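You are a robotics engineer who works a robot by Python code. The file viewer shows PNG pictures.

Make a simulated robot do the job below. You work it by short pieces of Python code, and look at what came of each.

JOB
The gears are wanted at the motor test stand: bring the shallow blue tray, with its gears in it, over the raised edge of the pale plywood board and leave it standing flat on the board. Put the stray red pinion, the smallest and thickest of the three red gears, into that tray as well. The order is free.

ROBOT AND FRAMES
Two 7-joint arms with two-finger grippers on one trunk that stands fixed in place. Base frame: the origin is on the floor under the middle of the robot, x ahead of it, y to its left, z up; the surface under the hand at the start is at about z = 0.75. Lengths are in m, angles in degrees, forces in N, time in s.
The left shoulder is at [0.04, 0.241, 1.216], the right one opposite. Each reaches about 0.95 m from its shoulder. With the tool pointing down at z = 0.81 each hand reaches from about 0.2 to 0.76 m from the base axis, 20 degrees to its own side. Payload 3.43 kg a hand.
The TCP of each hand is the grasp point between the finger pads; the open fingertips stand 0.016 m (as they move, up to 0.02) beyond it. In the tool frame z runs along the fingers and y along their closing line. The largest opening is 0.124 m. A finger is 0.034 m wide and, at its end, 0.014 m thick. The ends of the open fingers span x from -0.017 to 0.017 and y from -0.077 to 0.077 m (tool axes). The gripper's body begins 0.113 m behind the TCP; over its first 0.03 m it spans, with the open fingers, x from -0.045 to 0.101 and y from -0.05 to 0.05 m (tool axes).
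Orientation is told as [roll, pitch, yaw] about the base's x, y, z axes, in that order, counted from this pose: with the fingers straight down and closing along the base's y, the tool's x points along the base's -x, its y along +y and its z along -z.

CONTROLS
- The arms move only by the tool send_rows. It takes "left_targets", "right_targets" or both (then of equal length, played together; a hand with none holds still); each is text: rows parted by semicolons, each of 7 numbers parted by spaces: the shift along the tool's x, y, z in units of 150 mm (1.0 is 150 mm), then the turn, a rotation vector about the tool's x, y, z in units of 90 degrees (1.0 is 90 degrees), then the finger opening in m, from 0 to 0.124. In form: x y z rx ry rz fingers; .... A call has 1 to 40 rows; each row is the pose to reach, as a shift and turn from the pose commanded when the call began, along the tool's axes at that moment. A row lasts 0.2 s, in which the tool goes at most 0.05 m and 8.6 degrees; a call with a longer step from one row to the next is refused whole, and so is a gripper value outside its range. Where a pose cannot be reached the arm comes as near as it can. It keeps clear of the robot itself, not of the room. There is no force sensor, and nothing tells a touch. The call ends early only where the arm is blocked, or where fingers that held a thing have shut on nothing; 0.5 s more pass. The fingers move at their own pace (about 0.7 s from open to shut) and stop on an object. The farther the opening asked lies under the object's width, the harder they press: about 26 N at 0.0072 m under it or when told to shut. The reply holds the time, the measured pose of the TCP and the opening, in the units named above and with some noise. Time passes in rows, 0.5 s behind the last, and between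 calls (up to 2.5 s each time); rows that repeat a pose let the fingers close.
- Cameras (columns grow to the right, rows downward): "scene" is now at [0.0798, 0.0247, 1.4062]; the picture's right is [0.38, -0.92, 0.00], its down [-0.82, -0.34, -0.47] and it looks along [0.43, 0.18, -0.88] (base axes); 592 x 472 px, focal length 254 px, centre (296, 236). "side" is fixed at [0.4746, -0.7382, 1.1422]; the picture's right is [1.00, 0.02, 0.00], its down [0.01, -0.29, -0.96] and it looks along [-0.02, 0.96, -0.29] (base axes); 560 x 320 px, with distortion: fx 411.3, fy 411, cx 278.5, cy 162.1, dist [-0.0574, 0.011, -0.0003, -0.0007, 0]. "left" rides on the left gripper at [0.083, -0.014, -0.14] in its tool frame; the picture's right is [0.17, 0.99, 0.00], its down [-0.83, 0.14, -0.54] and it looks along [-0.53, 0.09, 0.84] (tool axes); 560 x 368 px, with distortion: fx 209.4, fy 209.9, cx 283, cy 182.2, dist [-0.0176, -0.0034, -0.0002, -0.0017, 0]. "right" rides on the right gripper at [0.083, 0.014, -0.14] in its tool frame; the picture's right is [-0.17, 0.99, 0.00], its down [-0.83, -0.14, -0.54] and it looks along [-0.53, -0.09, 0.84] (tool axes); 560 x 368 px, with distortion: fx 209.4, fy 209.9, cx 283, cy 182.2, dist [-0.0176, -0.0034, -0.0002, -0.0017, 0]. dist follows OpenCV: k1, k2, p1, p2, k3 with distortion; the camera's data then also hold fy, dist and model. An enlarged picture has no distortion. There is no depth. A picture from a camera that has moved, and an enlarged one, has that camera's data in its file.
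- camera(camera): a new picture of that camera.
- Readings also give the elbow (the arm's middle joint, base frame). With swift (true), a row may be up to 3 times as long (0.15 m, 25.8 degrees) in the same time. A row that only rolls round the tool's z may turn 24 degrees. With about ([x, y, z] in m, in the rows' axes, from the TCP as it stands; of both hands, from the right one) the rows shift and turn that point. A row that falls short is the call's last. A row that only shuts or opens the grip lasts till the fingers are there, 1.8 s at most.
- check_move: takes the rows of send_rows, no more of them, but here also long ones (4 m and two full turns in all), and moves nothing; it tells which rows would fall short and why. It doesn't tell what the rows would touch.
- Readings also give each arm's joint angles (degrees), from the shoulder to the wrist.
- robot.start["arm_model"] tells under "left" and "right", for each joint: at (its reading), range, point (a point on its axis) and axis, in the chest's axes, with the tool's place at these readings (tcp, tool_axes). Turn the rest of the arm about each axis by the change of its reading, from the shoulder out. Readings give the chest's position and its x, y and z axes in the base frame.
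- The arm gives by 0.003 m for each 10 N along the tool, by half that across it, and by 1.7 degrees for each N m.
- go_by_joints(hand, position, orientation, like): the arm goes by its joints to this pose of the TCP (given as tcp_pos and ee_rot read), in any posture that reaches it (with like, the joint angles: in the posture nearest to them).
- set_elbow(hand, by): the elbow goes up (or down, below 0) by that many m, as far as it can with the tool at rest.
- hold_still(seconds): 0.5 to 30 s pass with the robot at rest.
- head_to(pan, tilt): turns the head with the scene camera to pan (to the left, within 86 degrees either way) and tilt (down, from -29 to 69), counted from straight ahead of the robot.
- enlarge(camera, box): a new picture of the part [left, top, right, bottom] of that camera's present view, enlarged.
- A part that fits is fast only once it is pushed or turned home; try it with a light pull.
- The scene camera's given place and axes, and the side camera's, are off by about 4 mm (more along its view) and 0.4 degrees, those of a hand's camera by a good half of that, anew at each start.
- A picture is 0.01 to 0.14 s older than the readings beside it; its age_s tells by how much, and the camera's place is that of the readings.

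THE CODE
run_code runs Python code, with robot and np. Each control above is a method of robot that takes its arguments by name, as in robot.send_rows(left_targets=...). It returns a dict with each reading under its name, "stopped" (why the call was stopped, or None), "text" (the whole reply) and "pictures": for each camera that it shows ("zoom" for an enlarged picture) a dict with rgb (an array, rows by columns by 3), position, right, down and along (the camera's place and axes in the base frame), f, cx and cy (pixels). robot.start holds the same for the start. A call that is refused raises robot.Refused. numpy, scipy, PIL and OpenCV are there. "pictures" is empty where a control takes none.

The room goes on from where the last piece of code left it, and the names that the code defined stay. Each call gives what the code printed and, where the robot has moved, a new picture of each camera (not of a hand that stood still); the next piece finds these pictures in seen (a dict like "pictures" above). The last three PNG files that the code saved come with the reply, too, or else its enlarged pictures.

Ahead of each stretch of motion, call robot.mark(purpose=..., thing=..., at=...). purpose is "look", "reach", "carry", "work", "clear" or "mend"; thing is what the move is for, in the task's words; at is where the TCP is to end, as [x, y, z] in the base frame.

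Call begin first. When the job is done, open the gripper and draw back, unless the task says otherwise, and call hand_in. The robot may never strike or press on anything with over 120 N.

Request:
begin()

```text
The code runs in /workdir/runs/start0.
time: 0.0
left_tcp_pos: [0.5356, 0.421, 0.963]
left_ee_rot: [0.0, 0.0, 9.3]
left_opening: 0.1241
left_joint angles: [65.1, 60.2, -56.5, 93.0, 123.7, -127.5, 82.9]
left_elbow: [0.2347, 0.544, 1.1464]
right_tcp_pos: [0.5054, -0.1452, 1.0137]
right_ee_rot: [0.0, 0.0, 9.4]
right_opening: 0.1239
right_joint angles: [95.0, 37.6, -89.6, 104.8, 131.6, -112.8, 94.9]
right_elbow: [0.3438, -0.4381, 1.2431]
chest position: [-0.0006, -0.0006, 1.216]
chest axes: [[1.0, 0.0, 0.0], [0.0, 1.0, 0.0], [0.0, 0.0, 1.0]]
head pan, tilt: [22.5, 62.1]
at 0 s; pictures: scene, right, left, side
```

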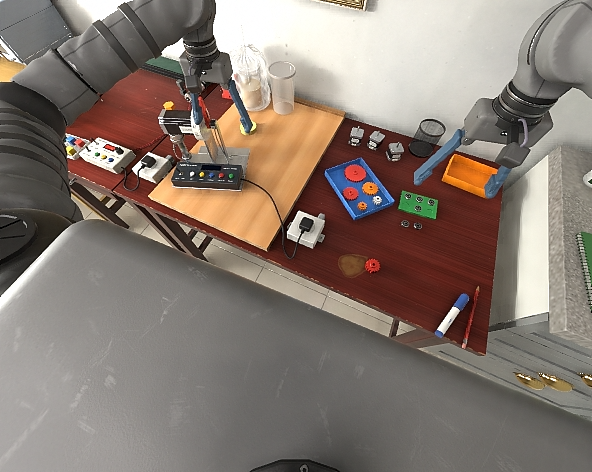

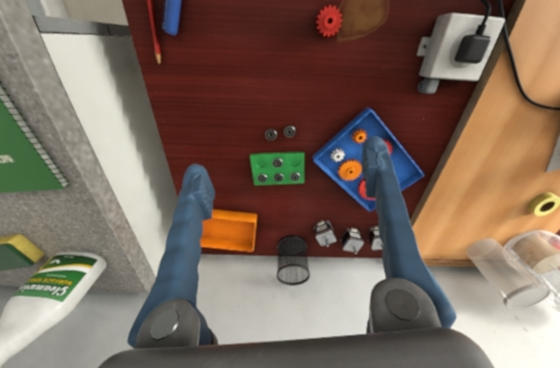

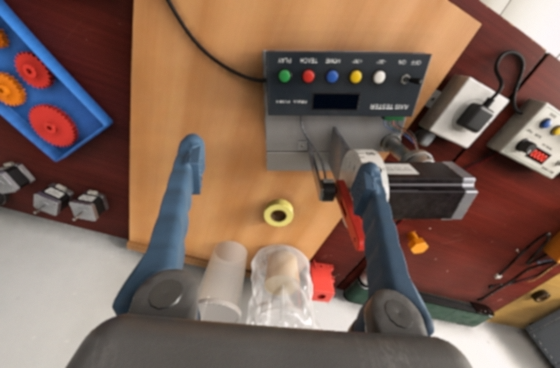

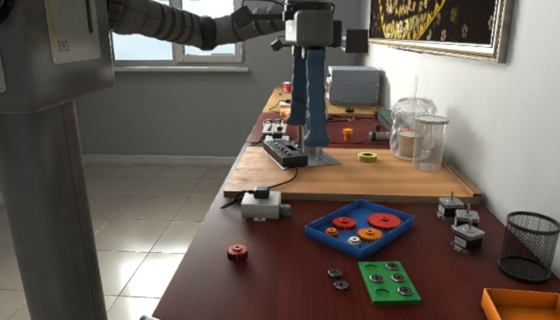

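```python
from PIL import Image
import cv2
print(robot.start.keys())
for k,v in robot.start['pictures'].items():
    print(k,{a:b for a,b in v.items() if a!='rgb'})
print(robot.start['arm_model'])
def zoom(cam,box,name=None):
    r=robot.enlarge(camera=cam,box=box)
    p=r['pictures']['zoom']
    if name: Image.fromarray(p['rgb']).save(name)
    return p
z1=zoom('scene',[310,140,420,240],'z1.png')
print(z1['rgb'].shape,{a:b for a,b in z1.items() if a!='rgb'})
z2=zoom('side',[290,180,430,275],'z2.png')
z3=zoom('scene',[140,80,360,270],'z3.png')
```

```text
dict_keys(['stopped', 'text', 'time', 'left_tcp_pos', 'left_ee_rot', 'left_opening', 'left_joint angles', 'left_elbow', 'right_tcp_pos', 'right_ee_rot', 'right_opening', 'right_joint angles', 'right_elbow', 'chest position', 'chest axes', 'head pan, tilt', 'pictures', 'arm_model'])
scene {'position': array([0.0798, 0.0247, 1.4062]), 'right': array([ 0.3825, -0.924 ,  0.    ]), 'down': array([-0.8168, -0.3381, -0.4675]), 'along': array([ 0.432 ,  0.1788, -0.884 ]), 'f': 253.6, 'cx': 296.0, 'cy': 236.0, 'age_s': 0.039}
right {'position': array([ 0.4219, -0.1457,  1.1533]), 'right': array([ 2.6e-03,  1.0e+00, -4.0e-04]), 'down': array([ 0.8417, -0.002 ,  0.5398]), 'along': array([ 0.5398, -0.0018, -0.8418]), 'f': 209.4, 'cx': 283.0, 'cy': 182.2, 'fy': 209.9, 'dist': array([-0.0176, -0.0034, -0.0002, -0.0017,  0.    ]), 'model': 'radial', 'age_s': 0.039}
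left {'position': array([0.4559, 0.3909, 1.1029]), 'right': array([-3.249e-01,  9.457e-01, -4.000e-04]), 'down': array([0.7962, 0.2738, 0.5396]), 'along': array([ 0.5104,  0.1749, -0.842 ]), 'f': 209.4, 'cx': 283.0, 'cy': 182.2, 'fy': 209.9, 'dist': array([-0.0176, -0.0034, -0.0002, -0.0017,  0.    ]), 'model': 'radial', 'age_s': 0.017}
side {'position': array([ 0.4746, -0.7382,  1.1422]), 'right': array([0.9998, 0.0181, 0.    ]), 'down': array([ 0.0053, -0.2948, -0.9556]), 'along': array([-0.0173,  0.9554, -0.2948]), 'f': 411.3, 'cx': 278.5, 'cy': 162.1, 'fy': 411.0, 'dist': array([-0.0574,  0.011 , -0.0003, -0.0007,  0.    ]), 'model': 'radial', 'age_s': 0.018}
{'left': {'at': [65.08, 60.19, -56.48, 93.02, 123.69, -127.51, 82.88], 'range': [[-66.0, 170.0], [-23.0, 147.0], [-147.0, 147.0], [2.0, 144.0], [-164.0, 164.0], [-164.0, 164.0], [-172.0, 172.0]], 'point': [[0.04, 0.1683, 0.0], [0.04, 0.2412, 0.0], [0.0895, 0.3366, -0.023], [0.2329, 0.5461, -0.0706], [0.3404, 0.5236, -0.0548], [0.5358, 0.4196, -0.008], [0.5358, 0.4195, -0.063]], 'axis': [[0.0, -1.0, 0.0], [0.4213, 0.0, 0.9069], [-0.4508, -0.8677, 0.2095], [0.0833, -0.2745, -0.958], [-0.8637, 0.4596, -0.2068], [-0.8301, -0.2467, 0.5], [-0.0003, 0.0003, 1.0]], 'slides': [False, False, False, False, False, False, False], 'tcp': [0.5359, 0.4195, -0.253], 'tool_axes': [[-0.9864, -0.1641, -0.0002], [-0.1641, 0.9864, -0.0003], [0.0003, -0.0003, -1.0]]}, 'right': {'at': [94.99, 37.62, -89.6, 104.82, 131.63, -112.76, 94.91], 'range': [[-66.0, 170.0], [-23.0, 147.0], [-147.0, 147.0], [2.0, 144.0], [-164.0, 164.0], [-164.0, 164.0], [-172.0, 172.0]], 'point': [[0.04, -0.1684, 0.0], [0.04, -0.2413, 0.0], [0.1267, -0.3083, 0.0076], [0.348, -0.4401, 0.0271], [0.4177, -0.354, 0.034], [0.5049, -0.1454, 0.0431], [0.505, -0.1454, -0.0119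]], 'axis': [[0.0, -1.0, 0.0], [0.087, 0.0, -0.9962], [0.7891, -0.6104, 0.0689], [-0.0912, -0.0055, 0.9958], [0.3854, 0.9219, 0.0404], [0.8395, 0.2135, -0.4996], [0.0006, 0.0003, -1.0]], 'slides': [False, False, False, False, False, False, False], 'tcp': [0.5051, -0.1454, -0.2019], 'tool_axes': [[-0.9867, -0.1625, -0.0006], [-0.1625, 0.9867, 0.0002], [0.0006, 0.0003, -1.0]]}}
(472, 592, 3) {'position': array([0.0798, 0.0247, 1.4062]), 'right': array([ 0.3825, -0.924 ,  0.    ]), 'down': array([-0.8168, -0.3381, -0.4675]), 'along': array([ 0.432 ,  0.1788, -0.884 ]), 'f': 1196.9, 'cx': -29.7, 'cy': 453.1, 'age_s': 0.039}
at 0 s; pictures: z1.png, z2.png, z3.png
```

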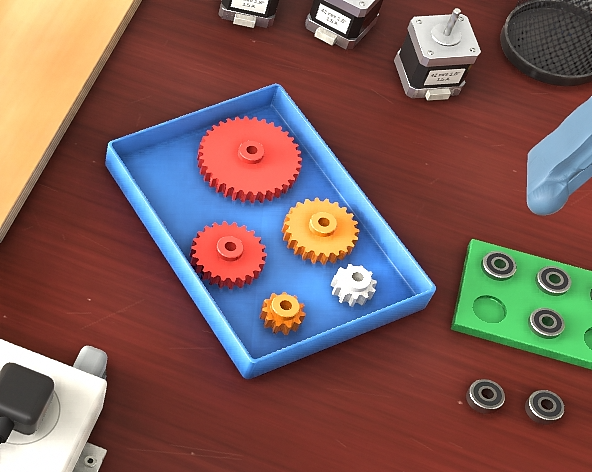

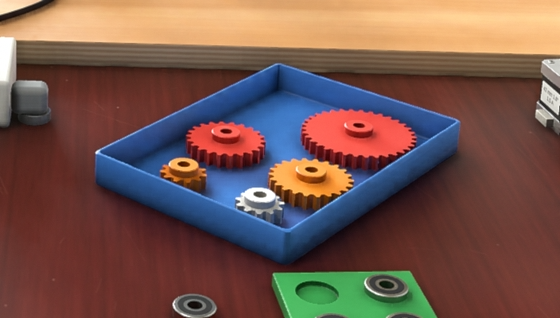

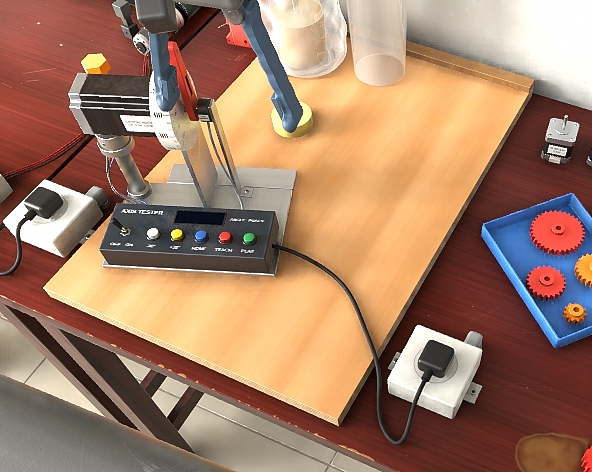

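```python
def ray(p,uv):
    u,v=uv
    if 'dist' in p and p.get('dist') is not None:
        K=np.array([[p['f'],0,p['cx']],[0,p.get('fy',p['f']),p['cy']],[0,0,1]])
        x,y=cv2.undistortPoints(np.array([[[u,v]]],float),K,np.array(p['dist'],float))[0,0]
    else:
        x=(u-p['cx'])/p['f']; y=(v-p['cy'])/p.get('fy',p['f'])
    d=x*np.array(p['right'])+y*np.array(p['down'])+np.array(p['along'])
    return np.array(p['position'],float), d/np.linalg.norm(d)
def onz(p,uv,z):
    o,d=ray(p,uv); return o+d*(z-o[2])/d[2]
def tri(*obs):
    A=np.zeros((3,3));b=np.zeros(3);rs=[]
    for p,uv in obs:
        o,d=ray(p,uv);M=np.eye(3)-np.outer(d,d);A+=M;b+=M@o;rs.append((o,M))
    x=np.linalg.solve(A,b)
    return x,[round(float(np.linalg.norm(M@(x-o))),4) for o,M in rs]
def proj(p,X):
    d=np.array(X)-p['position']
    c=np.array([d@p['right'],d@p['down'],d@p['along']])
    if p.get('dist') is not None:
        K=np.array([[p['f'],0,p['cx']],[0,p.get('fy',p['f']),p['cy']],[0,0,1]])
        return cv2.projectPoints(c.reshape(1,3),np.zeros(3),np.zeros(3),K,np.array(p['dist'],float))[0][0,0]
    return np.array([p['cx']+p['f']*c[0]/c[2],p['cy']+p.get('fy',p['f'])*c[1]/c[2]])
np.set_printoptions(precision=4,suppress=True)
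for n,a,b in [('A',(277,84),(459,120)),('B',(108,144),(277,64)),('C',(247,363),(96,152)),('D',(436,289),(288,232)),('bigred',(252,149),(359,125)),('red',(230,246),(226,130)),('or',(324,221),(311,170)),('wh',(357,276),(260,194)),('sor',(286,305),(183,163)),('Dbot',(424,307),(288,262)),('Cbot',(247,379),(97,181))]:
    print(n,*tri((z1,a),(z2,b)))
z4=zoom('scene',[335,240,395,290],'z4.png')
z5=zoom('side',[200,230,280,275],'z5.png')
z6=zoom('side',[210,130,490,230],'z6.png')
```

```text
A [0.7487 0.0644 0.7749] [0.0012, 0.0012]
B [0.6485 0.157  0.7753] [0.0007, 0.0007]
C [0.5143 0.0179 0.7735] [0.0006, 0.0006]
D [ 0.6145 -0.0789  0.774 ] [0.0003, 0.0003]
bigred [0.6855 0.064  0.7716] [0.0005, 0.0005]
red [0.5988 0.0539 0.7721] [0.0006, 0.0006]
or [0.643  0.0017 0.771 ] [0.0, 0.0]
wh [ 0.6074 -0.0296  0.771 ] [0.0002, 0.0002]
sor [0.5667 0.007  0.7721] [0.0003, 0.0003]
Dbot [ 0.615  -0.0778  0.7542] [0.0014, 0.0014]
Cbot [0.5151 0.0143 0.7556] [0.0007, 0.0007]
at 0 s; pictures: z4.png, z5.png, z6.png
```

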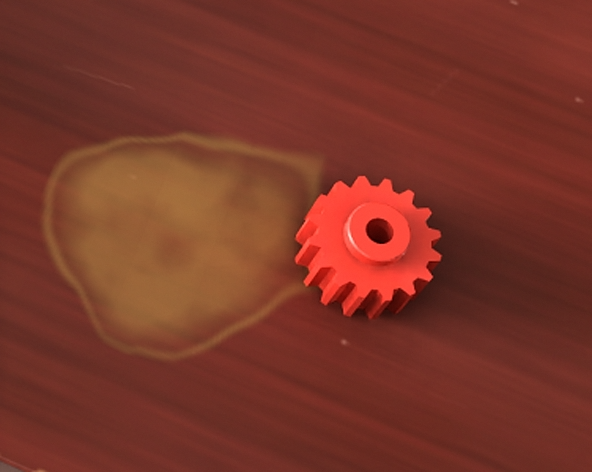

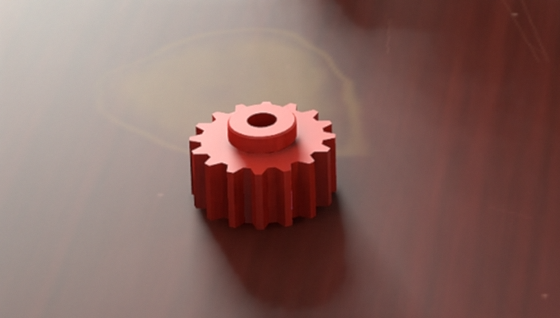

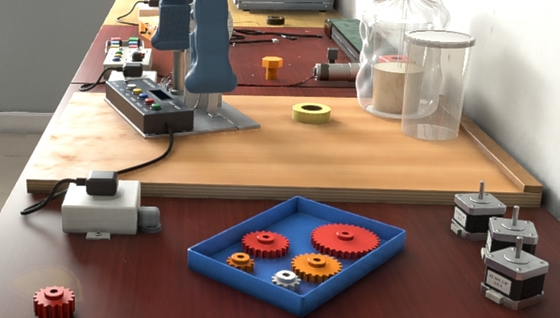

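```python
print('pinion',*tri((z4,(379,231)),(z5,(262,120))))
print('board near corner top',*tri((z3,(338,421)),(z6,(27,180))))
print('board near corner bot',*tri((z3,(339,427)),(z6,(27,193))))
print('board far corner top',*tri((z3,(534,80)),(z6,(541,185))))
print('tape',*tri((z3,(291,116)),(z6,(311,107))))
print('plate',*tri((z3,(296,170)),(z6,(260,125))))
print('cup bottom',*tri((z3,(380,68)),(z6,(430,132))))
S=robot.start['pictures']
def ortho(p,z,x0,x1,y0,y1,res=0.001):
    xs=np.arange(x1,x0,-res);ys=np.arange(y1,y0,-res)
    X,Y=np.meshgrid(xs,ys,indexing='ij')
    P=np.stack([X,Y,np.full_like(X,z)],-1).reshape(-1,3)-p['position']
    c=np.stack([P@p['right'],P@p['down'],P@p['along']],-1)
    K=np.array([[p['f'],0,p['cx']],[0,p.get('fy',p['f']),p['cy']],[0,0,1]])
    x=c[:,0]/c[:,2];y=c[:,1]/c[:,2]
    if p.get('dist') is not None:
        k1,k2,p1,p2,k3=p['dist'];r2=x*x+y*y;f=1+k1*r2+k2*r2*r2
        x,y=x*f+2*p1*x*y+p2*(r2+2*x*x),y*f+p1*(r2+2*y*y)+2*p2*x*y
    u=(K[0,0]*x+K[0,2]).reshape(X.shape).astype(np.float32);v=(K[1,1]*y+K[1,2]).reshape(X.shape).astype(np.float32)
    im=cv2.remap(p['rgb'],u,v,cv2.INTER_CUBIC)
    im=np.ascontiguousarray(im)
    for gx in np.arange(np.ceil(x0*10)/10,x1,0.1):
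        r=int(round((x1-gx)/res));cv2.line(im,(0,r),(im.shape[1],r),(0,255,255),1);cv2.putText(im,'%.1f'%gx,(2,r-2),0,0.4,(255,255,255),1)
    for gy in np.arange(np.ceil(y0*10)/10,y1,0.1):
        r=int(round((y1-gy)/res));cv2.line(im,(r,0),(r,im.shape[0]),(0,255,255),1);cv2.putText(im,'%.1f'%gy,(r+2,12),0,0.4,(255,255,255),1)
    return im
z7=zoom('scene',[190,90,430,290])
Image.fromarray(ortho(z7,0.771,0.3,0.95,-0.2,0.6)).save('o1.png')
Image.fromarray(ortho(S['left'],0.771,0.3,0.95,-0.2,0.6)).save('o2.png')
z8=zoom('right',[295,90,445,225],'z8.png')
```

```text
pinion [ 0.388  -0.0717  0.7744] [0.0005, 0.0005]
board near corner top [0.3206 0.2109 0.7733] [0.0008, 0.0008]
board near corner bot [0.3204 0.2115 0.7558] [0.0002, 0.0002]
board far corner top [0.9442 0.1795 0.7824] [0.0017, 0.0017]
tape [0.723  0.4751 0.7931] [0.0028, 0.0028]
plate [0.6397 0.4267 0.78  ] [0.001, 0.001]
cup bottom [0.8882 0.4099 0.7757] [0.001, 0.001]
at 0 s; pictures: o1.png, o2.png, z8.png
```

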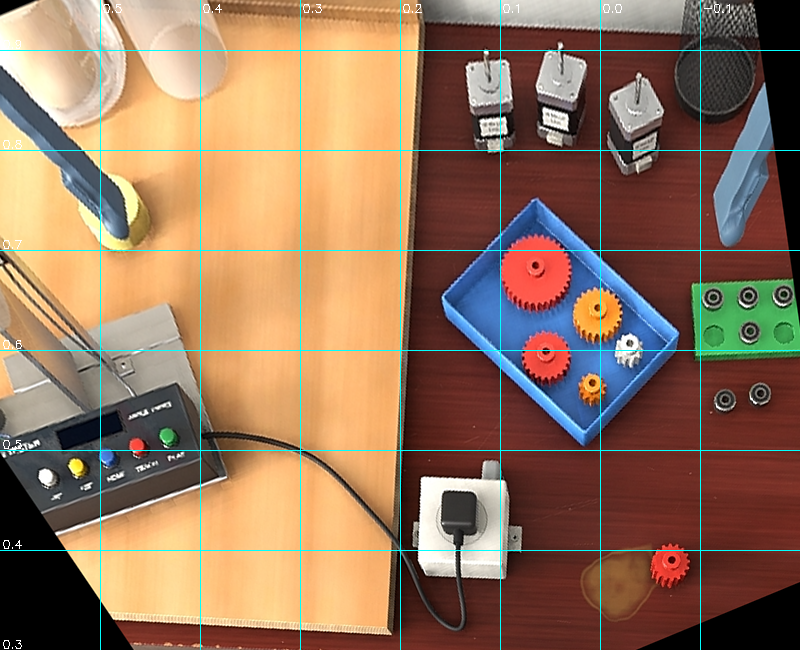

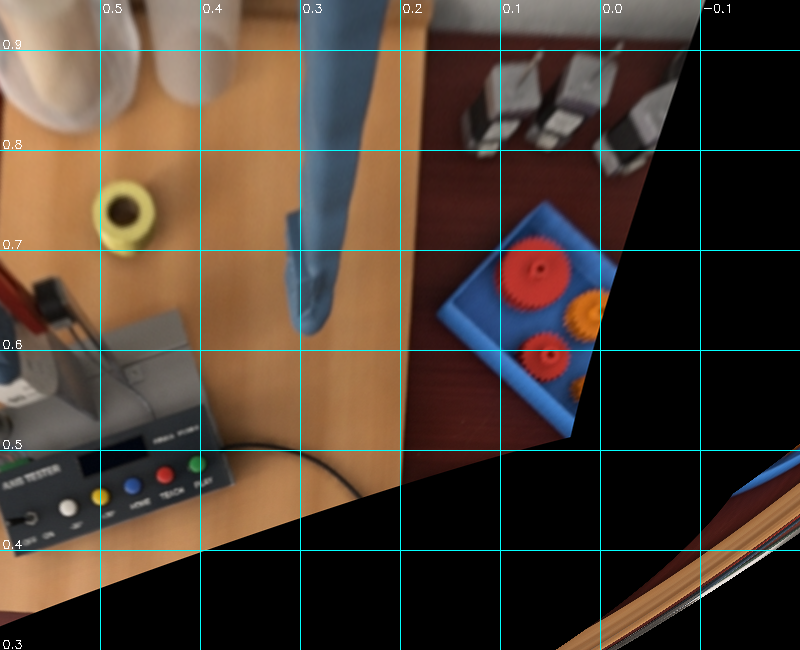

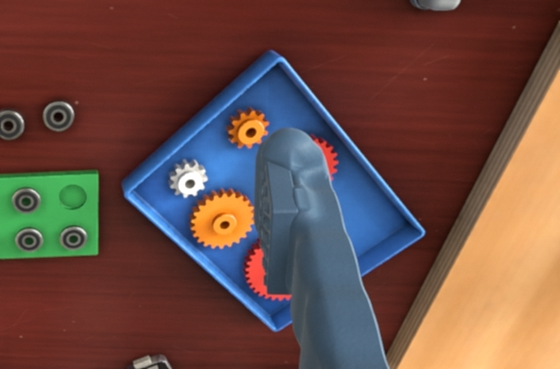

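```python
za=zoom('side',[255,70,375,175],'za.png')
zb=zoom('scene',[405,110,525,205],'zb.png')
zc=zoom('left',[250,100,490,260],'zc.png')
for n,a,b,c in [('A',(277,84),(459,120),(276,331)),('B',(108,144),(277,64),(425,233)),('C',(247,363),(96,152),(279,57)),('D',(436,289),(288,232),(126,196))]:
    print(n,*tri((z1,a),(z2,b),(z8,c)))
for n,a,b,c in [('or',(324,221),(311,170),(224,225)),('wh',(357,276),(260,194),(188,183)),('sor',(286,305),(183,163),(251,132))]:
    print(n,*tri((z1,a),(z2,b),(z8,c)))
```

```text
A [0.7485 0.0625 0.7746] [0.002, 0.0021, 0.0028]
B [0.6484 0.1559 0.7747] [0.0011, 0.0015, 0.002]
C [0.5144 0.0146 0.7731] [0.0031, 0.0022, 0.0043]
D [ 0.6145 -0.0806  0.7743] [0.0017, 0.0008, 0.002]
or [ 0.6428 -0.0004  0.7709] [0.0021, 0.0011, 0.0028]
wh [ 0.6069 -0.0326  0.7711] [0.003, 0.0015, 0.0039]
sor [0.5665 0.005  0.772 ] [0.0019, 0.0012, 0.0027]
at 0 s; pictures: za.png, zb.png, zc.png
```

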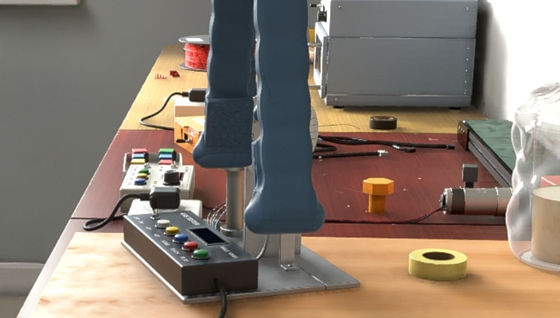

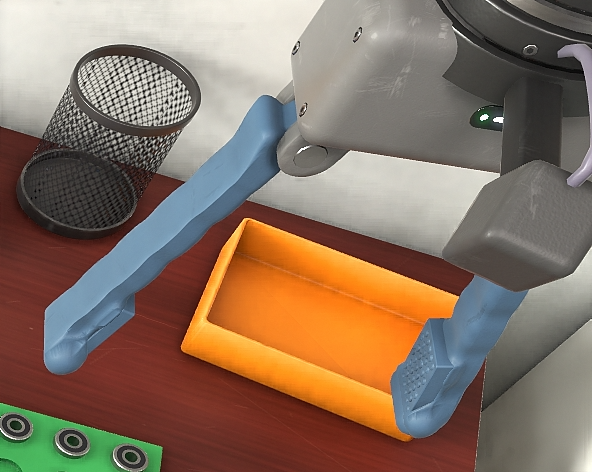

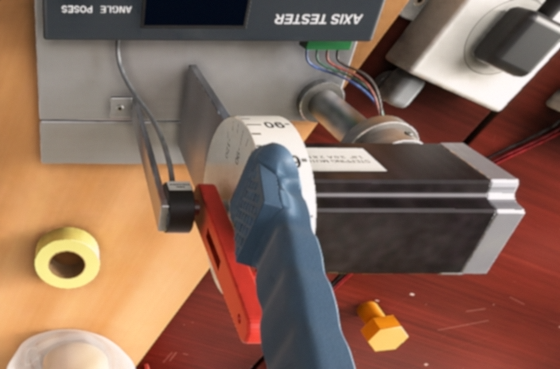

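```python
from scipy.spatial.transform import Rotation as Rot, Slerp
from scipy.interpolate import PchipInterpolator, CubicSpline
R0=np.diag([-1.,1,-1])
def Rm(rpy): return Rot.from_euler('xyz',rpy,degrees=True).as_matrix()@R0
cmd={'left':dict(p=np.array([0.5356,0.4205,0.963]),rpy=np.array([0,0,9.35]),g=0.124),
     'right':dict(p=np.array(robot.start['right_tcp_pos']),rpy=np.array(robot.start['right_ee_rot']),g=0.124)}
def rows_from(hand,poses):
    c=cmd[hand];Rc=Rm(c['rpy']);out=[]
    for q in poses:
        d=Rc.T@(np.array(q[:3])-c['p'])/0.15
        r=Rot.from_matrix(Rc.T@Rm(q[3:6])).as_rotvec()/(np.pi/2)
        out.append(' '.join('%.5f'%x for x in [*d,*r,min(0.124,max(0,q[6]))]))
    return '; '.join(out)
def chk(hand,poses):
    r=robot.check_move(**{hand+'_targets':rows_from(hand,poses)});print(r['text'])
chk('left',[[0.603,0.109,0.84,0,0,46.5,0.02],[0.603,0.109,0.777,0,0,46.5,0.02],[0.603,0.109,0.84,0,0,46.5,0.02],[0.675,0.371,0.84,0,0,5,0.02],[0.675,0.371,0.795,0,0,5,0.02],[0.675,0.371,0.87,0,0,5,0.02],[0.388,-0.072,0.85,0,0,0,0.06],[0.388,-0.072,0.775,0,0,0,0.06],[0.388,-0.072,0.85,0,0,0,0.06],[0.697,0.342,0.85,0,0,-80,0.06],[0.697,0.342,0.797,0,0,-80,0.06]])
print('sensor',*tri((z3,(205,103)),(zc,(178,190))))
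print('motor corner',*tri((z3,(75,73)),(zc,(520,210))))
```

```text
every row is in reach
sensor [0.5407 0.4598 0.9454] [0.0029, 0.0029]
motor corner [0.4944 0.568  0.9767] [0.0066, 0.0066]
at 0 s; pictures: scene, side
```

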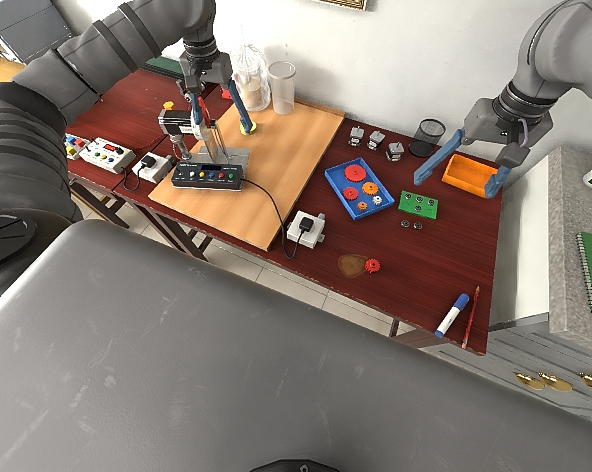

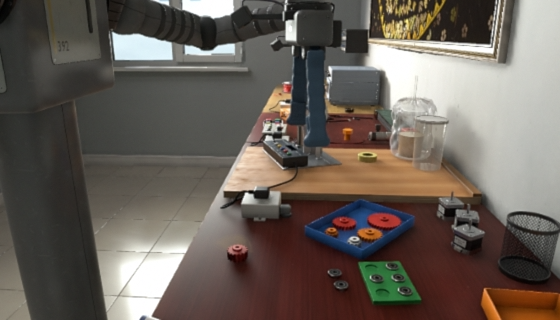

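```python
zd=zoom('scene',[150,85,260,175],'zd.png')
ze=zoom('left',[300,130,420,260],'ze.png')
zf=zoom('side',[270,85,360,145],'zf.png')
```

```text
at 0 s; pictures: zd.png, ze.png, zf.png
```

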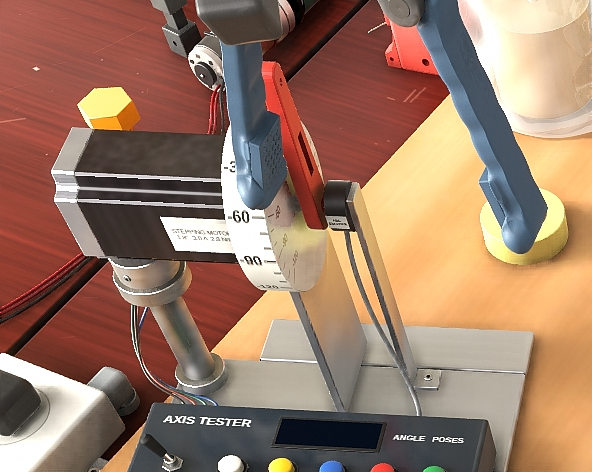

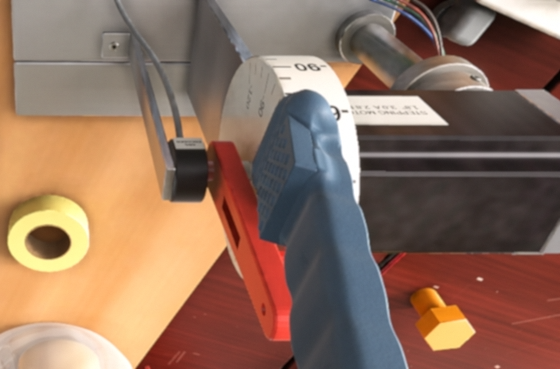

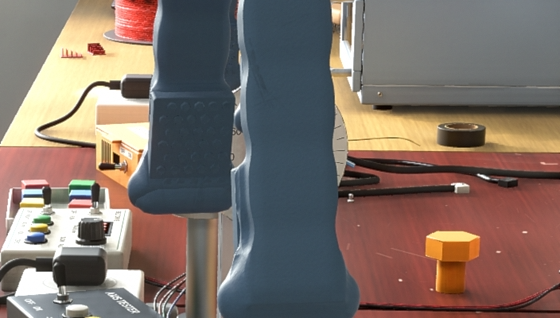

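```python
print('lever hole',*tri((zd,(281,87)),(ze,(263,310))))
print('lever tip',*tri((zd,(277,62)),(ze,(268,338))))
print('enc post top',*tri((zd,(354,183)),(ze,(168,185))))
print('screw',*tri((zd,(428,376)),(ze,(115,46))))
print('-90',*tri((zd,(252,261)),(ze,(309,67))))
print('bolt',*tri((zd,(106,102)),(ze,(449,335)),(zf,(453,236))))
print('motor corner',*tri((zd,(72,128)),(zc,(494,272))))
for s in (1,-1):
    X=cmd['left']['p']+Rm([0,0,9.35])@np.array([0,s*0.069,0.016]);print(X,proj(zd,X),proj(ze,X))
```

```text
lever hole [0.565  0.4933 0.9799] [0.0006, 0.0006]
lever tip [0.5528 0.4794 1.0039] [0.0, 0.0]
enc post top [0.5627 0.4668 0.9329] [0.0015, 0.0015]
screw [0.5704 0.4624 0.7905] [0.0002, 0.0002]
-90 [0.5105 0.5028 0.9124] [0.0004, 0.0004]
bolt [0.7095 0.7989 0.7976] [0.0012, 0.0031, 0.0027]
motor corner [0.5332 0.6178 0.9435] [0.0003, 0.0003]
[0.5244 0.4886 0.947 ] [268.1972 195.6287] [285.9443 138.77  ]
[0.5468 0.3524 0.947 ] [525.3368 237.8479] [-165.7761   71.2678]
at 0 s; pictures: none, as the robot has not moved
```

```python
def path(hand,wps,v=0.04,w=7.0,nmin=3,ease=(True,True)):
    c=cmd[hand]
    W=np.array([[*c['p'],*c['rpy'],c['g']]]+[list(x) for x in wps],float)
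    def cost(a,b): return max(np.linalg.norm(a[:3]-b[:3])/v,np.linalg.norm(a[3:6]-b[3:6])/w,1e-6)
    s=np.r_[0,np.cumsum([cost(W[i],W[i+1]) for i in range(len(W)-1)])]
    f=PchipInterpolator(s,W)
    ss=np.linspace(0,s[-1],600);Q=f(ss)
    L=np.r_[0,np.cumsum([cost(Q[i],Q[i+1]) for i in range(len(Q)-1)])]
    n=nmin
    while True:
        k=np.arange(n)
        sp=np.ones(n)
        if ease[0]: sp=np.minimum(sp,(k+0.7)/2.5)
        if ease[1]: sp=np.minimum(sp,(n-1-k+0.6)/2.8)
        if sp.sum()>=L[-1]: break
        n+=1
    l=np.cumsum(sp)/sp.sum()*L[-1]
    return f(np.interp(l,L,ss))
def play(hand,poses):
    r=robot.send_rows(**{hand+'_targets':rows_from(hand,poses)})
    q=np.array(poses[-1],float)
    cmd[hand]=dict(p=q[:3].copy(),rpy=q[3:6].copy(),g=q[6])
    print(r['text']); 
    if r['stopped']: print('STOPPED',r['stopped'])
    return r
P=path('left',[[0.528,0.395,0.982,0,0,9.35,0.124],[0.535,0.30,0.98,0,0,20,0.085],[0.590,0.145,0.885,0,0,42,0.025],[0.6035,0.109,0.825,0,0,46.5,0.018]])
print(P)
robot.mark(purpose='reach',thing='shallow blue tray',at=[0.6035,0.109,0.778])
r=play('left',P)
h1=zoom('left',[200,80,380,220],'h1.png')
h2=zoom('side',[290,170,430,265],'h2.png')
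h3=zoom('scene',[290,130,410,230],'h3.png')
```

```text
[[ 0.5326  0.4137  0.9702  0.      0.      9.35    0.124 ]
 [ 0.528   0.3931  0.982   0.      0.      9.3613  0.124 ]
 [ 0.5296  0.3561  0.9816  0.      0.     12.2958  0.1127]
 [ 0.5328  0.3193  0.9807  0.      0.     17.3673  0.094 ]
 [ 0.5378  0.2828  0.9779  0.      0.     22.2132  0.078 ]
 [ 0.5471  0.249   0.9666  0.      0.     26.8985  0.0639]
 [ 0.5585  0.2184  0.9493  0.      0.     31.3682  0.051 ]
 [ 0.5706  0.1904  0.9284  0.      0.     35.5367  0.0398]
 [ 0.5821  0.1643  0.9049  0.      0.     39.3514  0.0304]
 [ 0.5919  0.1398  0.879   0.      0.     42.6703  0.0238]
 [ 0.5987  0.1216  0.8507  0.      0.     44.9852  0.0199]
 [ 0.6022  0.1123  0.8321  0.      0.     46.1175  0.0184]
 [ 0.6035  0.109   0.825   0.      0.     46.5     0.018 ]]
time: 3.2
left_tcp_pos: [0.6056, 0.1072, 0.8259]
left_ee_rot: [-0.2, -0.2, 46.4]
left_opening: 0.0196
left_joint angles: [65.9, 20.6, -73.4, 73.4, 101.8, -110.2, 131.4]
left_elbow: [0.3667, 0.3405, 1.0769]
right_tcp_pos: [0.5054, -0.1452, 1.0137]
right_ee_rot: [0.0, 0.0, 9.4]
right_opening: 0.1239
right_joint angles: [95.0, 37.6, -89.6, 104.8, 131.6, -112.8, 94.9]
right_elbow: [0.3438, -0.4381, 1.2431]
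left joints allow a turn about the tool's z of: [300.0, -40.0]
chest position: [-0.0006, -0.0007, 1.216]
chest axes: [[1.0, 0.0, 0.0], [0.0, 1.0, 0.0], [0.0, 0.0, 1.0]]
head pan, tilt: [22.5, 62.1]
at 3 s; pictures: scene, left, side, h1.png, h2.png, h3.png
```

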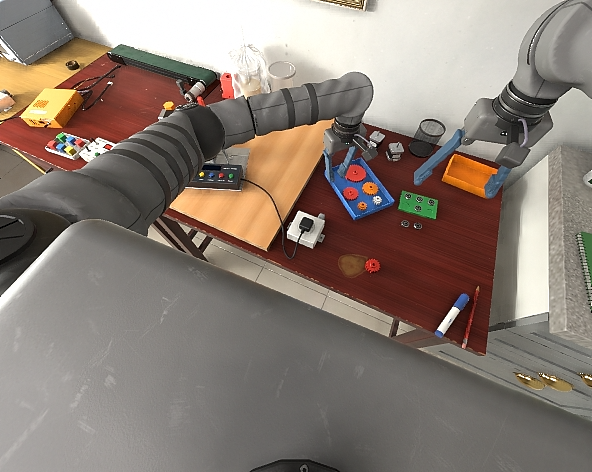

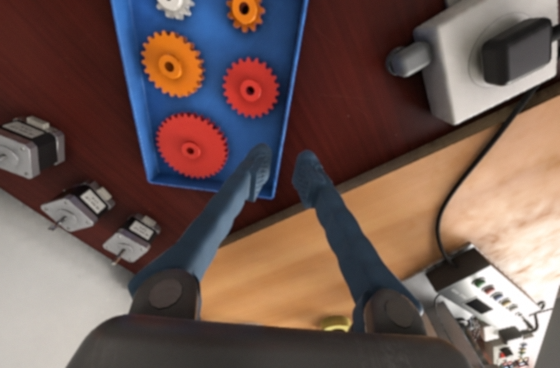

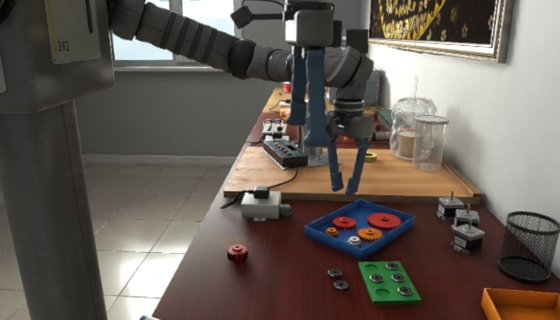

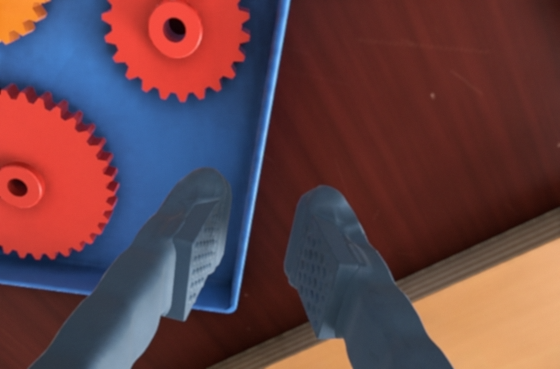

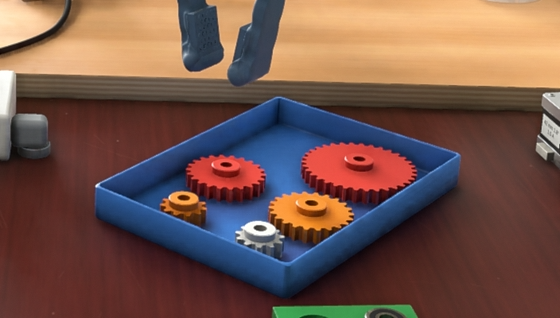

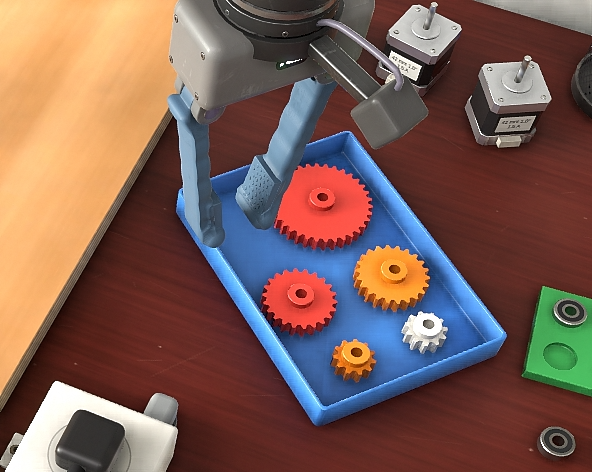

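```python
rr=robot.camera(camera='left');print(rr['text']);L=rr['pictures']['left'];print(L['position'],h1['position'])
print('B',*tri((z1,(108,144)),(z2,(277,64)),(h1,(233,309))), onz(h1,(233,309),0.774))
print('red',*tri((z1,(230,246)),(z2,(226,130)),(h1,(175,29))), onz(h1,(175,29),0.771))
print('big',*tri((z1,(252,149)),(z2,(359,125)),(h1,(17,187))), onz(h1,(17,187),0.771))
print('B side+hand',*tri((z2,(277,64)),(h1,(233,309))))
print('red side+hand',*tri((z2,(226,130)),(h1,(175,29))))
a=onz(h1,(285,2),0.774);b=onz(h1,(235,300),0.774);print(a,b,np.degrees(np.arctan2(*(b-a)[[1,0]])))
h4=zoom('side',[315,160,385,205],'h4.png')
h5=zoom('scene',[315,155,365,195],'h5.png')
def mark_pts(p,pts,name):
    im=np.ascontiguousarray(p['rgb']).copy()
    for X in pts:
        u=proj(p,X);cv2.circle(im,(int(round(u[0])),int(round(u[1]))),2,(255,255,0),-1)
    Image.fromarray(im).save(name)
pm=np.array(r['left_tcp_pos']);Rr=Rm(r['left_ee_rot'])
pts=[pm]+[pm+Rr@np.array([x,y,0.018]) for x in(-.017,.017) for y in(-.0098,.0098)]
mark_pts(h4,pts,'h4.png');mark_pts(h5,pts,'h5.png');mark_pts(h1,pts,'h1.png')
```

```text
taken
[0.5577 0.0369 0.964 ] [0.5577 0.0369 0.964 ]
B [0.6482 0.1533 0.7748] [0.0036, 0.0023, 0.005] [0.6475 0.148  0.774 ]
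red [0.5978 0.0502 0.7735] [0.0036, 0.001, 0.0037] [0.5982 0.0466 0.771 ]
big [0.6838 0.0602 0.7728] [0.0036, 0.0014, 0.004] [0.6834 0.0565 0.771 ]
B side+hand [0.6456 0.1446 0.7804] [0.001, 0.001]
red side+hand [0.5976 0.0463 0.7759] [0.0004, 0.0004]
[0.5641 0.0596 0.774 ] [0.644  0.1446 0.774 ] 46.75386015645408
at 3 s; pictures: h4.png, h5.png, h1.png
```

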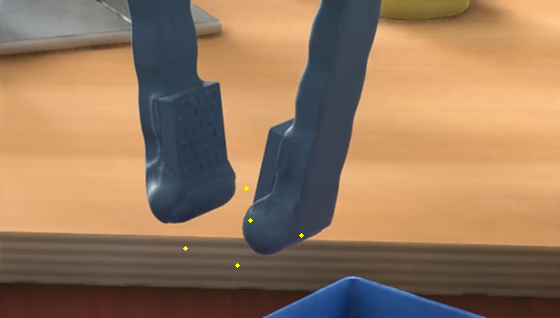

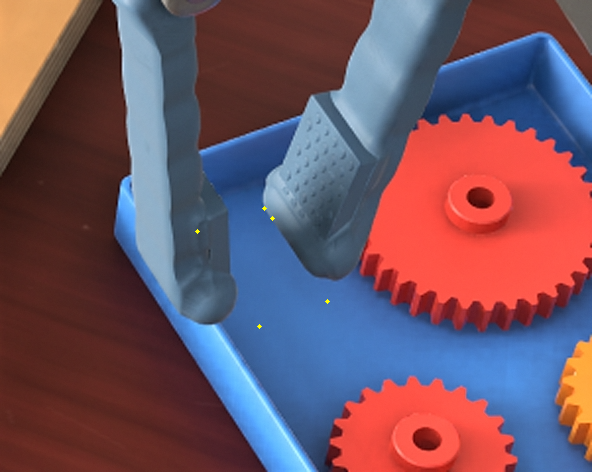

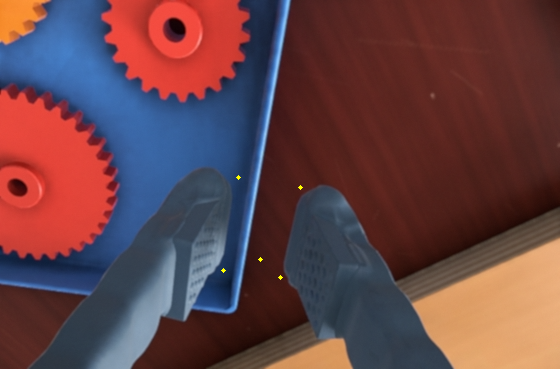

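```python
o_,e1=tri((h4,(164,101)),(h5,(228,211)));i_,e2=tri((h4,(271,127)),(h5,(363,164)))
print(o_,e1,i_,e2)
print('tool frame',Rr.T@(o_-pm),Rr.T@(i_-pm))
for z in (0.838,0.841,0.844,0.847):
    print(z,[Rr.T@(onz(h1,uv,z)-pm) for uv in [(192,240),(184,320),(338,264),(319,338)]])
# ball ends
for n,a,b,c in [('outer',(166,204),(208,297),(323,210)),('inner',(264,232),(331,252),(207,192))]:
    X,e=tri((h4,a),(h5,b));print(n,X,e,Rr.T@(X-pm), [Rr.T@(onz(h1,c,z)-pm) for z in (0.813,0.816)])
print(h4['f'],h5['f'])
```

```text
[0.58  0.114 0.852] [0.0001, 0.0001] [0.6087 0.0886 0.8517] [0.0011, 0.0011]
tool frame [ 0.0126  0.0231 -0.0262] [ 0.0112 -0.0151 -0.0258]
0.838 [array([ 0.0102, -0.02  , -0.0121]), array([-0.0169, -0.0196, -0.012 ]), array([ 0.0093,  0.0198, -0.0122]), array([-0.0169,  0.0205, -0.0121])]
0.841 [array([ 0.0119, -0.0198, -0.0151]), array([-0.0145, -0.0195, -0.015 ]), array([ 0.011 ,  0.019 , -0.0152]), array([-0.0145,  0.0197, -0.0151])]
0.844 [array([ 0.0136, -0.0197, -0.0181]), array([-0.0121, -0.0194, -0.018 ]), array([ 0.0128,  0.0182, -0.0182]), array([-0.0122,  0.0189, -0.0181])]
0.847 [array([ 0.0154, -0.0196, -0.0211]), array([-0.0097, -0.0192, -0.021 ]), array([ 0.0146,  0.0174, -0.0212]), array([-0.0098,  0.018 , -0.0211])]
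outer [0.5823 0.1152 0.8174] [0.0002, 0.0002] [0.0103 0.0225 0.0084] [array([0.0128, 0.0174, 0.0128]), array([0.0142, 0.0168, 0.0098])]
inner [0.6091 0.0912 0.8172] [0.0004, 0.0004] [ 0.0092 -0.0136  0.0087] [array([ 0.0129, -0.0183,  0.0129]), array([ 0.0143, -0.0182,  0.0099])]
2892.0 2992.3
at 3 s; pictures: none, as the robot has not moved
```

```python
chk('left',[[0.602,0.110,0.772,-15,0,46.5,0.012],[0.602,0.110,0.83,-15,0,46.5,0.0],[0.63,0.23,0.83,-15,0,67,0.0],[0.665,0.345,0.83,-15,0,87,0.0],[0.665,0.345,0.79,-15,0,87,0.0],[0.665,0.345,0.79,-25,0,87,0.0]])
g1=zoom('side',[298,215,368,265],'g1.png')
g2=zoom('left',[235,130,335,215],'g2.png')
print('speck',*tri((h1,(433,96)),(z1,(30,272))), *tri((h1,(433,96)),(z8,(425,78))))
```

```text
every row is in reach
speck [0.5384 0.1507 0.7422] [0.0242, 0.0242] [0.5345 0.1228 0.7522] [0.0018, 0.0018]
at 3 s; pictures: scene, side, g1.png, g2.png
```

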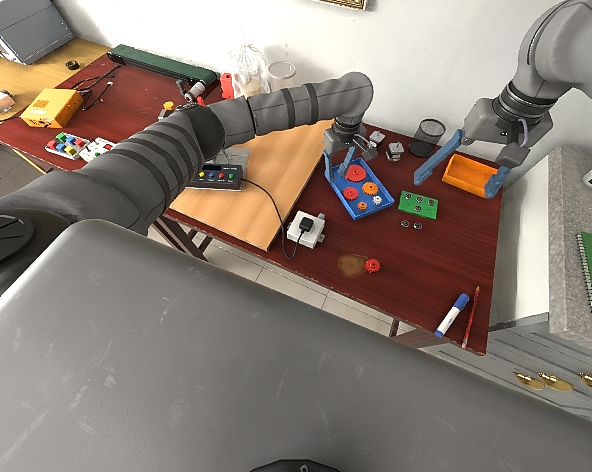

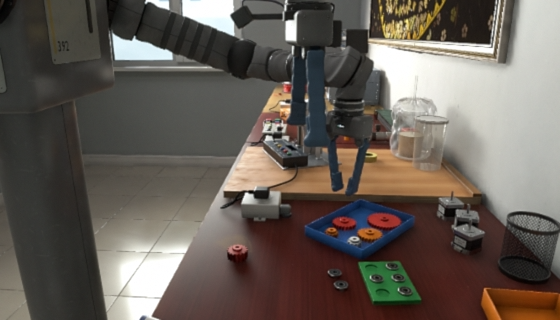

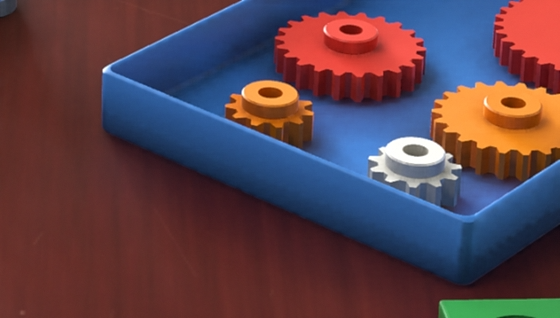

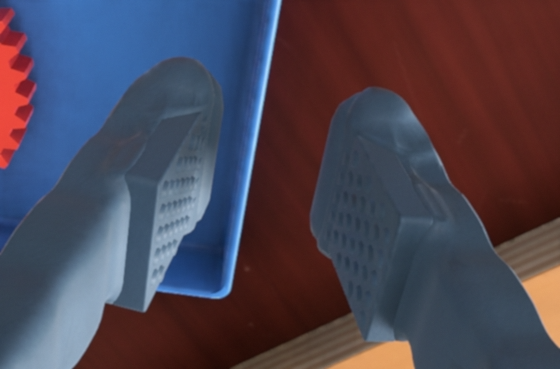

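```python
robot.mark(purpose='reach',thing='shallow blue tray',at=[0.604,0.109,0.772])
P=path('left',[[0.6022,0.1102,0.795,-13,0,46.6,0.016],[0.602,0.1104,0.7745,-15,0,46.6,0.012]],v=0.02,w=6)
print(P)
r=play('left',P)
g3=zoom('left',[200,80,380,220],'g3.png')
g4=zoom('side',[315,185,385,230],'g4.png')
g5=zoom('scene',[315,160,365,200],'g5.png')
```

```text
[[  0.6033   0.1091   0.8232  -1.5094   0.      46.5134   0.018 ]
 [  0.603    0.1095   0.8178  -5.1752   0.      46.5459   0.0178]
 [  0.6024   0.11     0.8053 -10.5661   0.      46.5894   0.0169]
 [  0.6021   0.1103   0.7886 -13.9146   0.      46.6      0.0151]
 [  0.602    0.1104   0.7784 -14.8337   0.      46.6      0.0129]
 [  0.602    0.1104   0.7745 -15.       0.      46.6      0.012 ]]
time: 5.0
left_tcp_pos: [0.6042, 0.1086, 0.7748]
left_ee_rot: [-14.9, -0.3, 46.6]
left_opening: 0.0128
left_joint angles: [54.6, 28.1, -68.3, 83.5, 83.5, -88.8, 122.6]
left_elbow: [0.3206, 0.3873, 1.0304]
right_tcp_pos: [0.5054, -0.1452, 1.0137]
right_ee_rot: [0.0, 0.0, 9.4]
right_opening: 0.1239
right_joint angles: [95.0, 37.6, -89.6, 104.8, 131.6, -112.8, 94.9]
right_elbow: [0.3438, -0.4381, 1.2431]
left joints allow a turn about the tool's z of: [290.0, -50.0]
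chest position: [-0.0006, -0.0006, 1.216]
chest axes: [[1.0, 0.0, 0.0], [0.0, 1.0, 0.0], [0.0, 0.0, 1.0]]
head pan, tilt: [22.5, 62.1]
at 5 s; pictures: scene, left, side, g3.png, g4.png, g5.png
```

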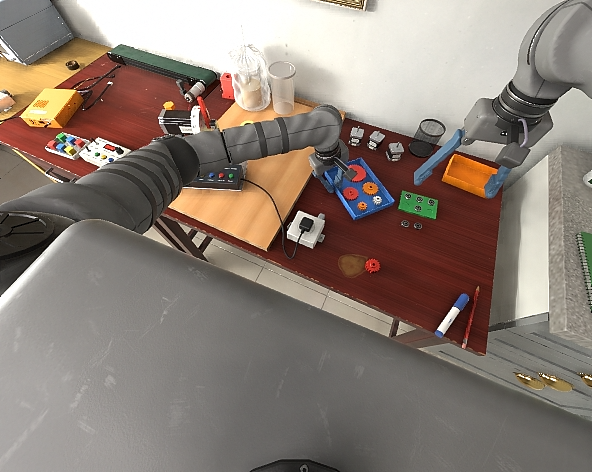

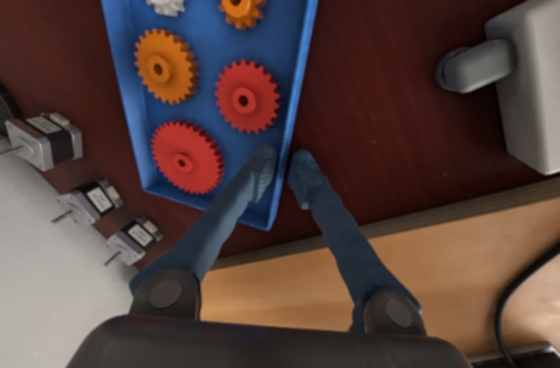

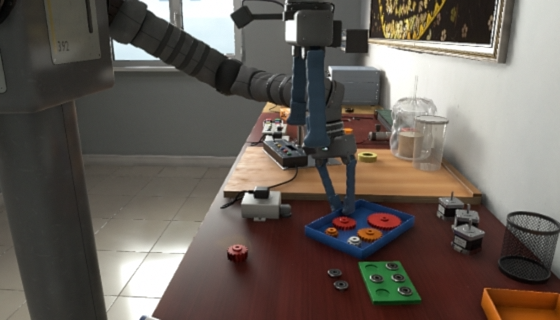

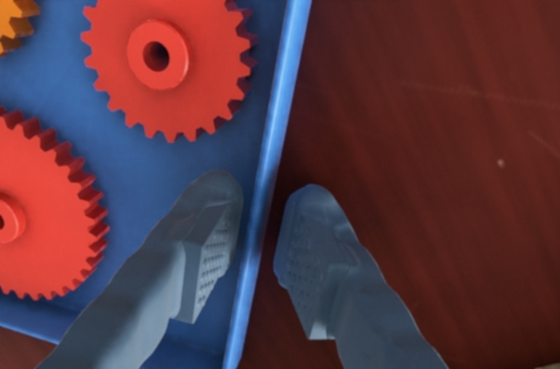

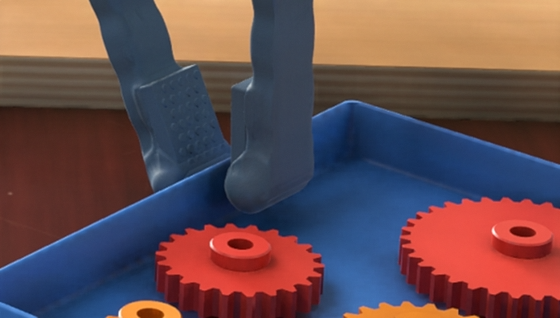

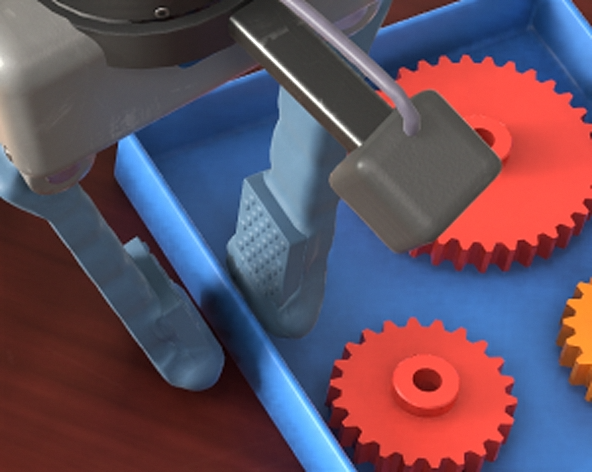

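```python
print('inner ball',*tri((g4,(246,191)),(g5,(293,311))))
print('inner padtop',*tri((g4,(231,87)),(g5,(289,238))))
print('outer padtop',*tri((g4,(142,88)),(g5,(169,287))))
vv=np.array([-0.725,0.689,0])
X,_=tri((g4,(246,191)),(g5,(293,311)));print('v inner ball rel wall',(X-np.array([0.5814,0.0875,0]))@vv)
for z in (0.762,0.765,0.768): 
    Y=onz(g5,(197,364),z);print(z,Y,(Y-np.array([0.5814,0.0875,0]))@vv,(Y-X)@np.array([0.689,0.725,0]))
print('wall top',[(onz(g5,uv,0.7745)-np.array([0.5814,0.0875,0]))@vv for uv in [(310,405),(180,215)]])
```

```text
inner ball [0.6066 0.0932 0.7714] [0.0002, 0.0002]
inner padtop [0.6011 0.0979 0.8046] [0.0003, 0.0003]
outer padtop [0.5781 0.1219 0.7961] [0.0027, 0.0027]
v inner ball rel wall -0.014296600817757325
0.762 [0.5876 0.1126 0.762 ] 0.012824652260805224 0.0009491834625928656
0.765 [0.5852 0.1122 0.765 ] 0.014256968999733456 -0.0009767393197994828
0.768 [0.5828 0.1118 0.768 ] 0.01568928573866176 -0.0029026621021919197
wall top [np.float64(-0.001972996396195058), np.float64(-0.0005525300764738405)]
at 5 s; pictures: none, as the robot has not moved
```

```python
robot.mark(purpose='reach',thing='shallow blue tray',at=[0.604,0.109,0.771])
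r=play('left',[[0.6022,0.1102,0.7722,-15,0,46.6,0.007],[0.6022,0.1102,0.7705,-15,0,46.6,0.007],[0.6022,0.1102,0.7705,-15,0,46.6,0.0]])
k0=zoom('side',[290,170,430,265],'k0.png')
k1=zoom('left',[200,80,380,220],'k1.png')
k2=zoom('scene',[315,160,365,200],'k2.png')
```

```text
time: 6.2
left_tcp_pos: [0.6029, 0.1103, 0.7711]
left_ee_rot: [-14.8, -0.3, 46.6]
left_opening: 0.0036
left_joint angles: [54.4, 27.9, -68.4, 83.0, 83.2, -88.4, 122.2]
left_elbow: [0.3195, 0.3867, 1.0289]
right_tcp_pos: [0.5054, -0.1452, 1.0137]
right_ee_rot: [0.0, 0.0, 9.4]
right_opening: 0.1239
right_joint angles: [95.0, 37.6, -89.6, 104.8, 131.6, -112.7, 94.9]
right_elbow: [0.3438, -0.4381, 1.2431]
left joints allow a turn about the tool's z of: [290.0, -50.0]
chest position: [-0.0006, -0.0006, 1.216]
chest axes: [[1.0, 0.0, 0.0], [0.0, 1.0, 0.0], [0.0, 0.0, 1.0]]
head pan, tilt: [22.5, 62.1]
at 6 s; pictures: scene, left, side, k0.png, k1.png, k2.png
```

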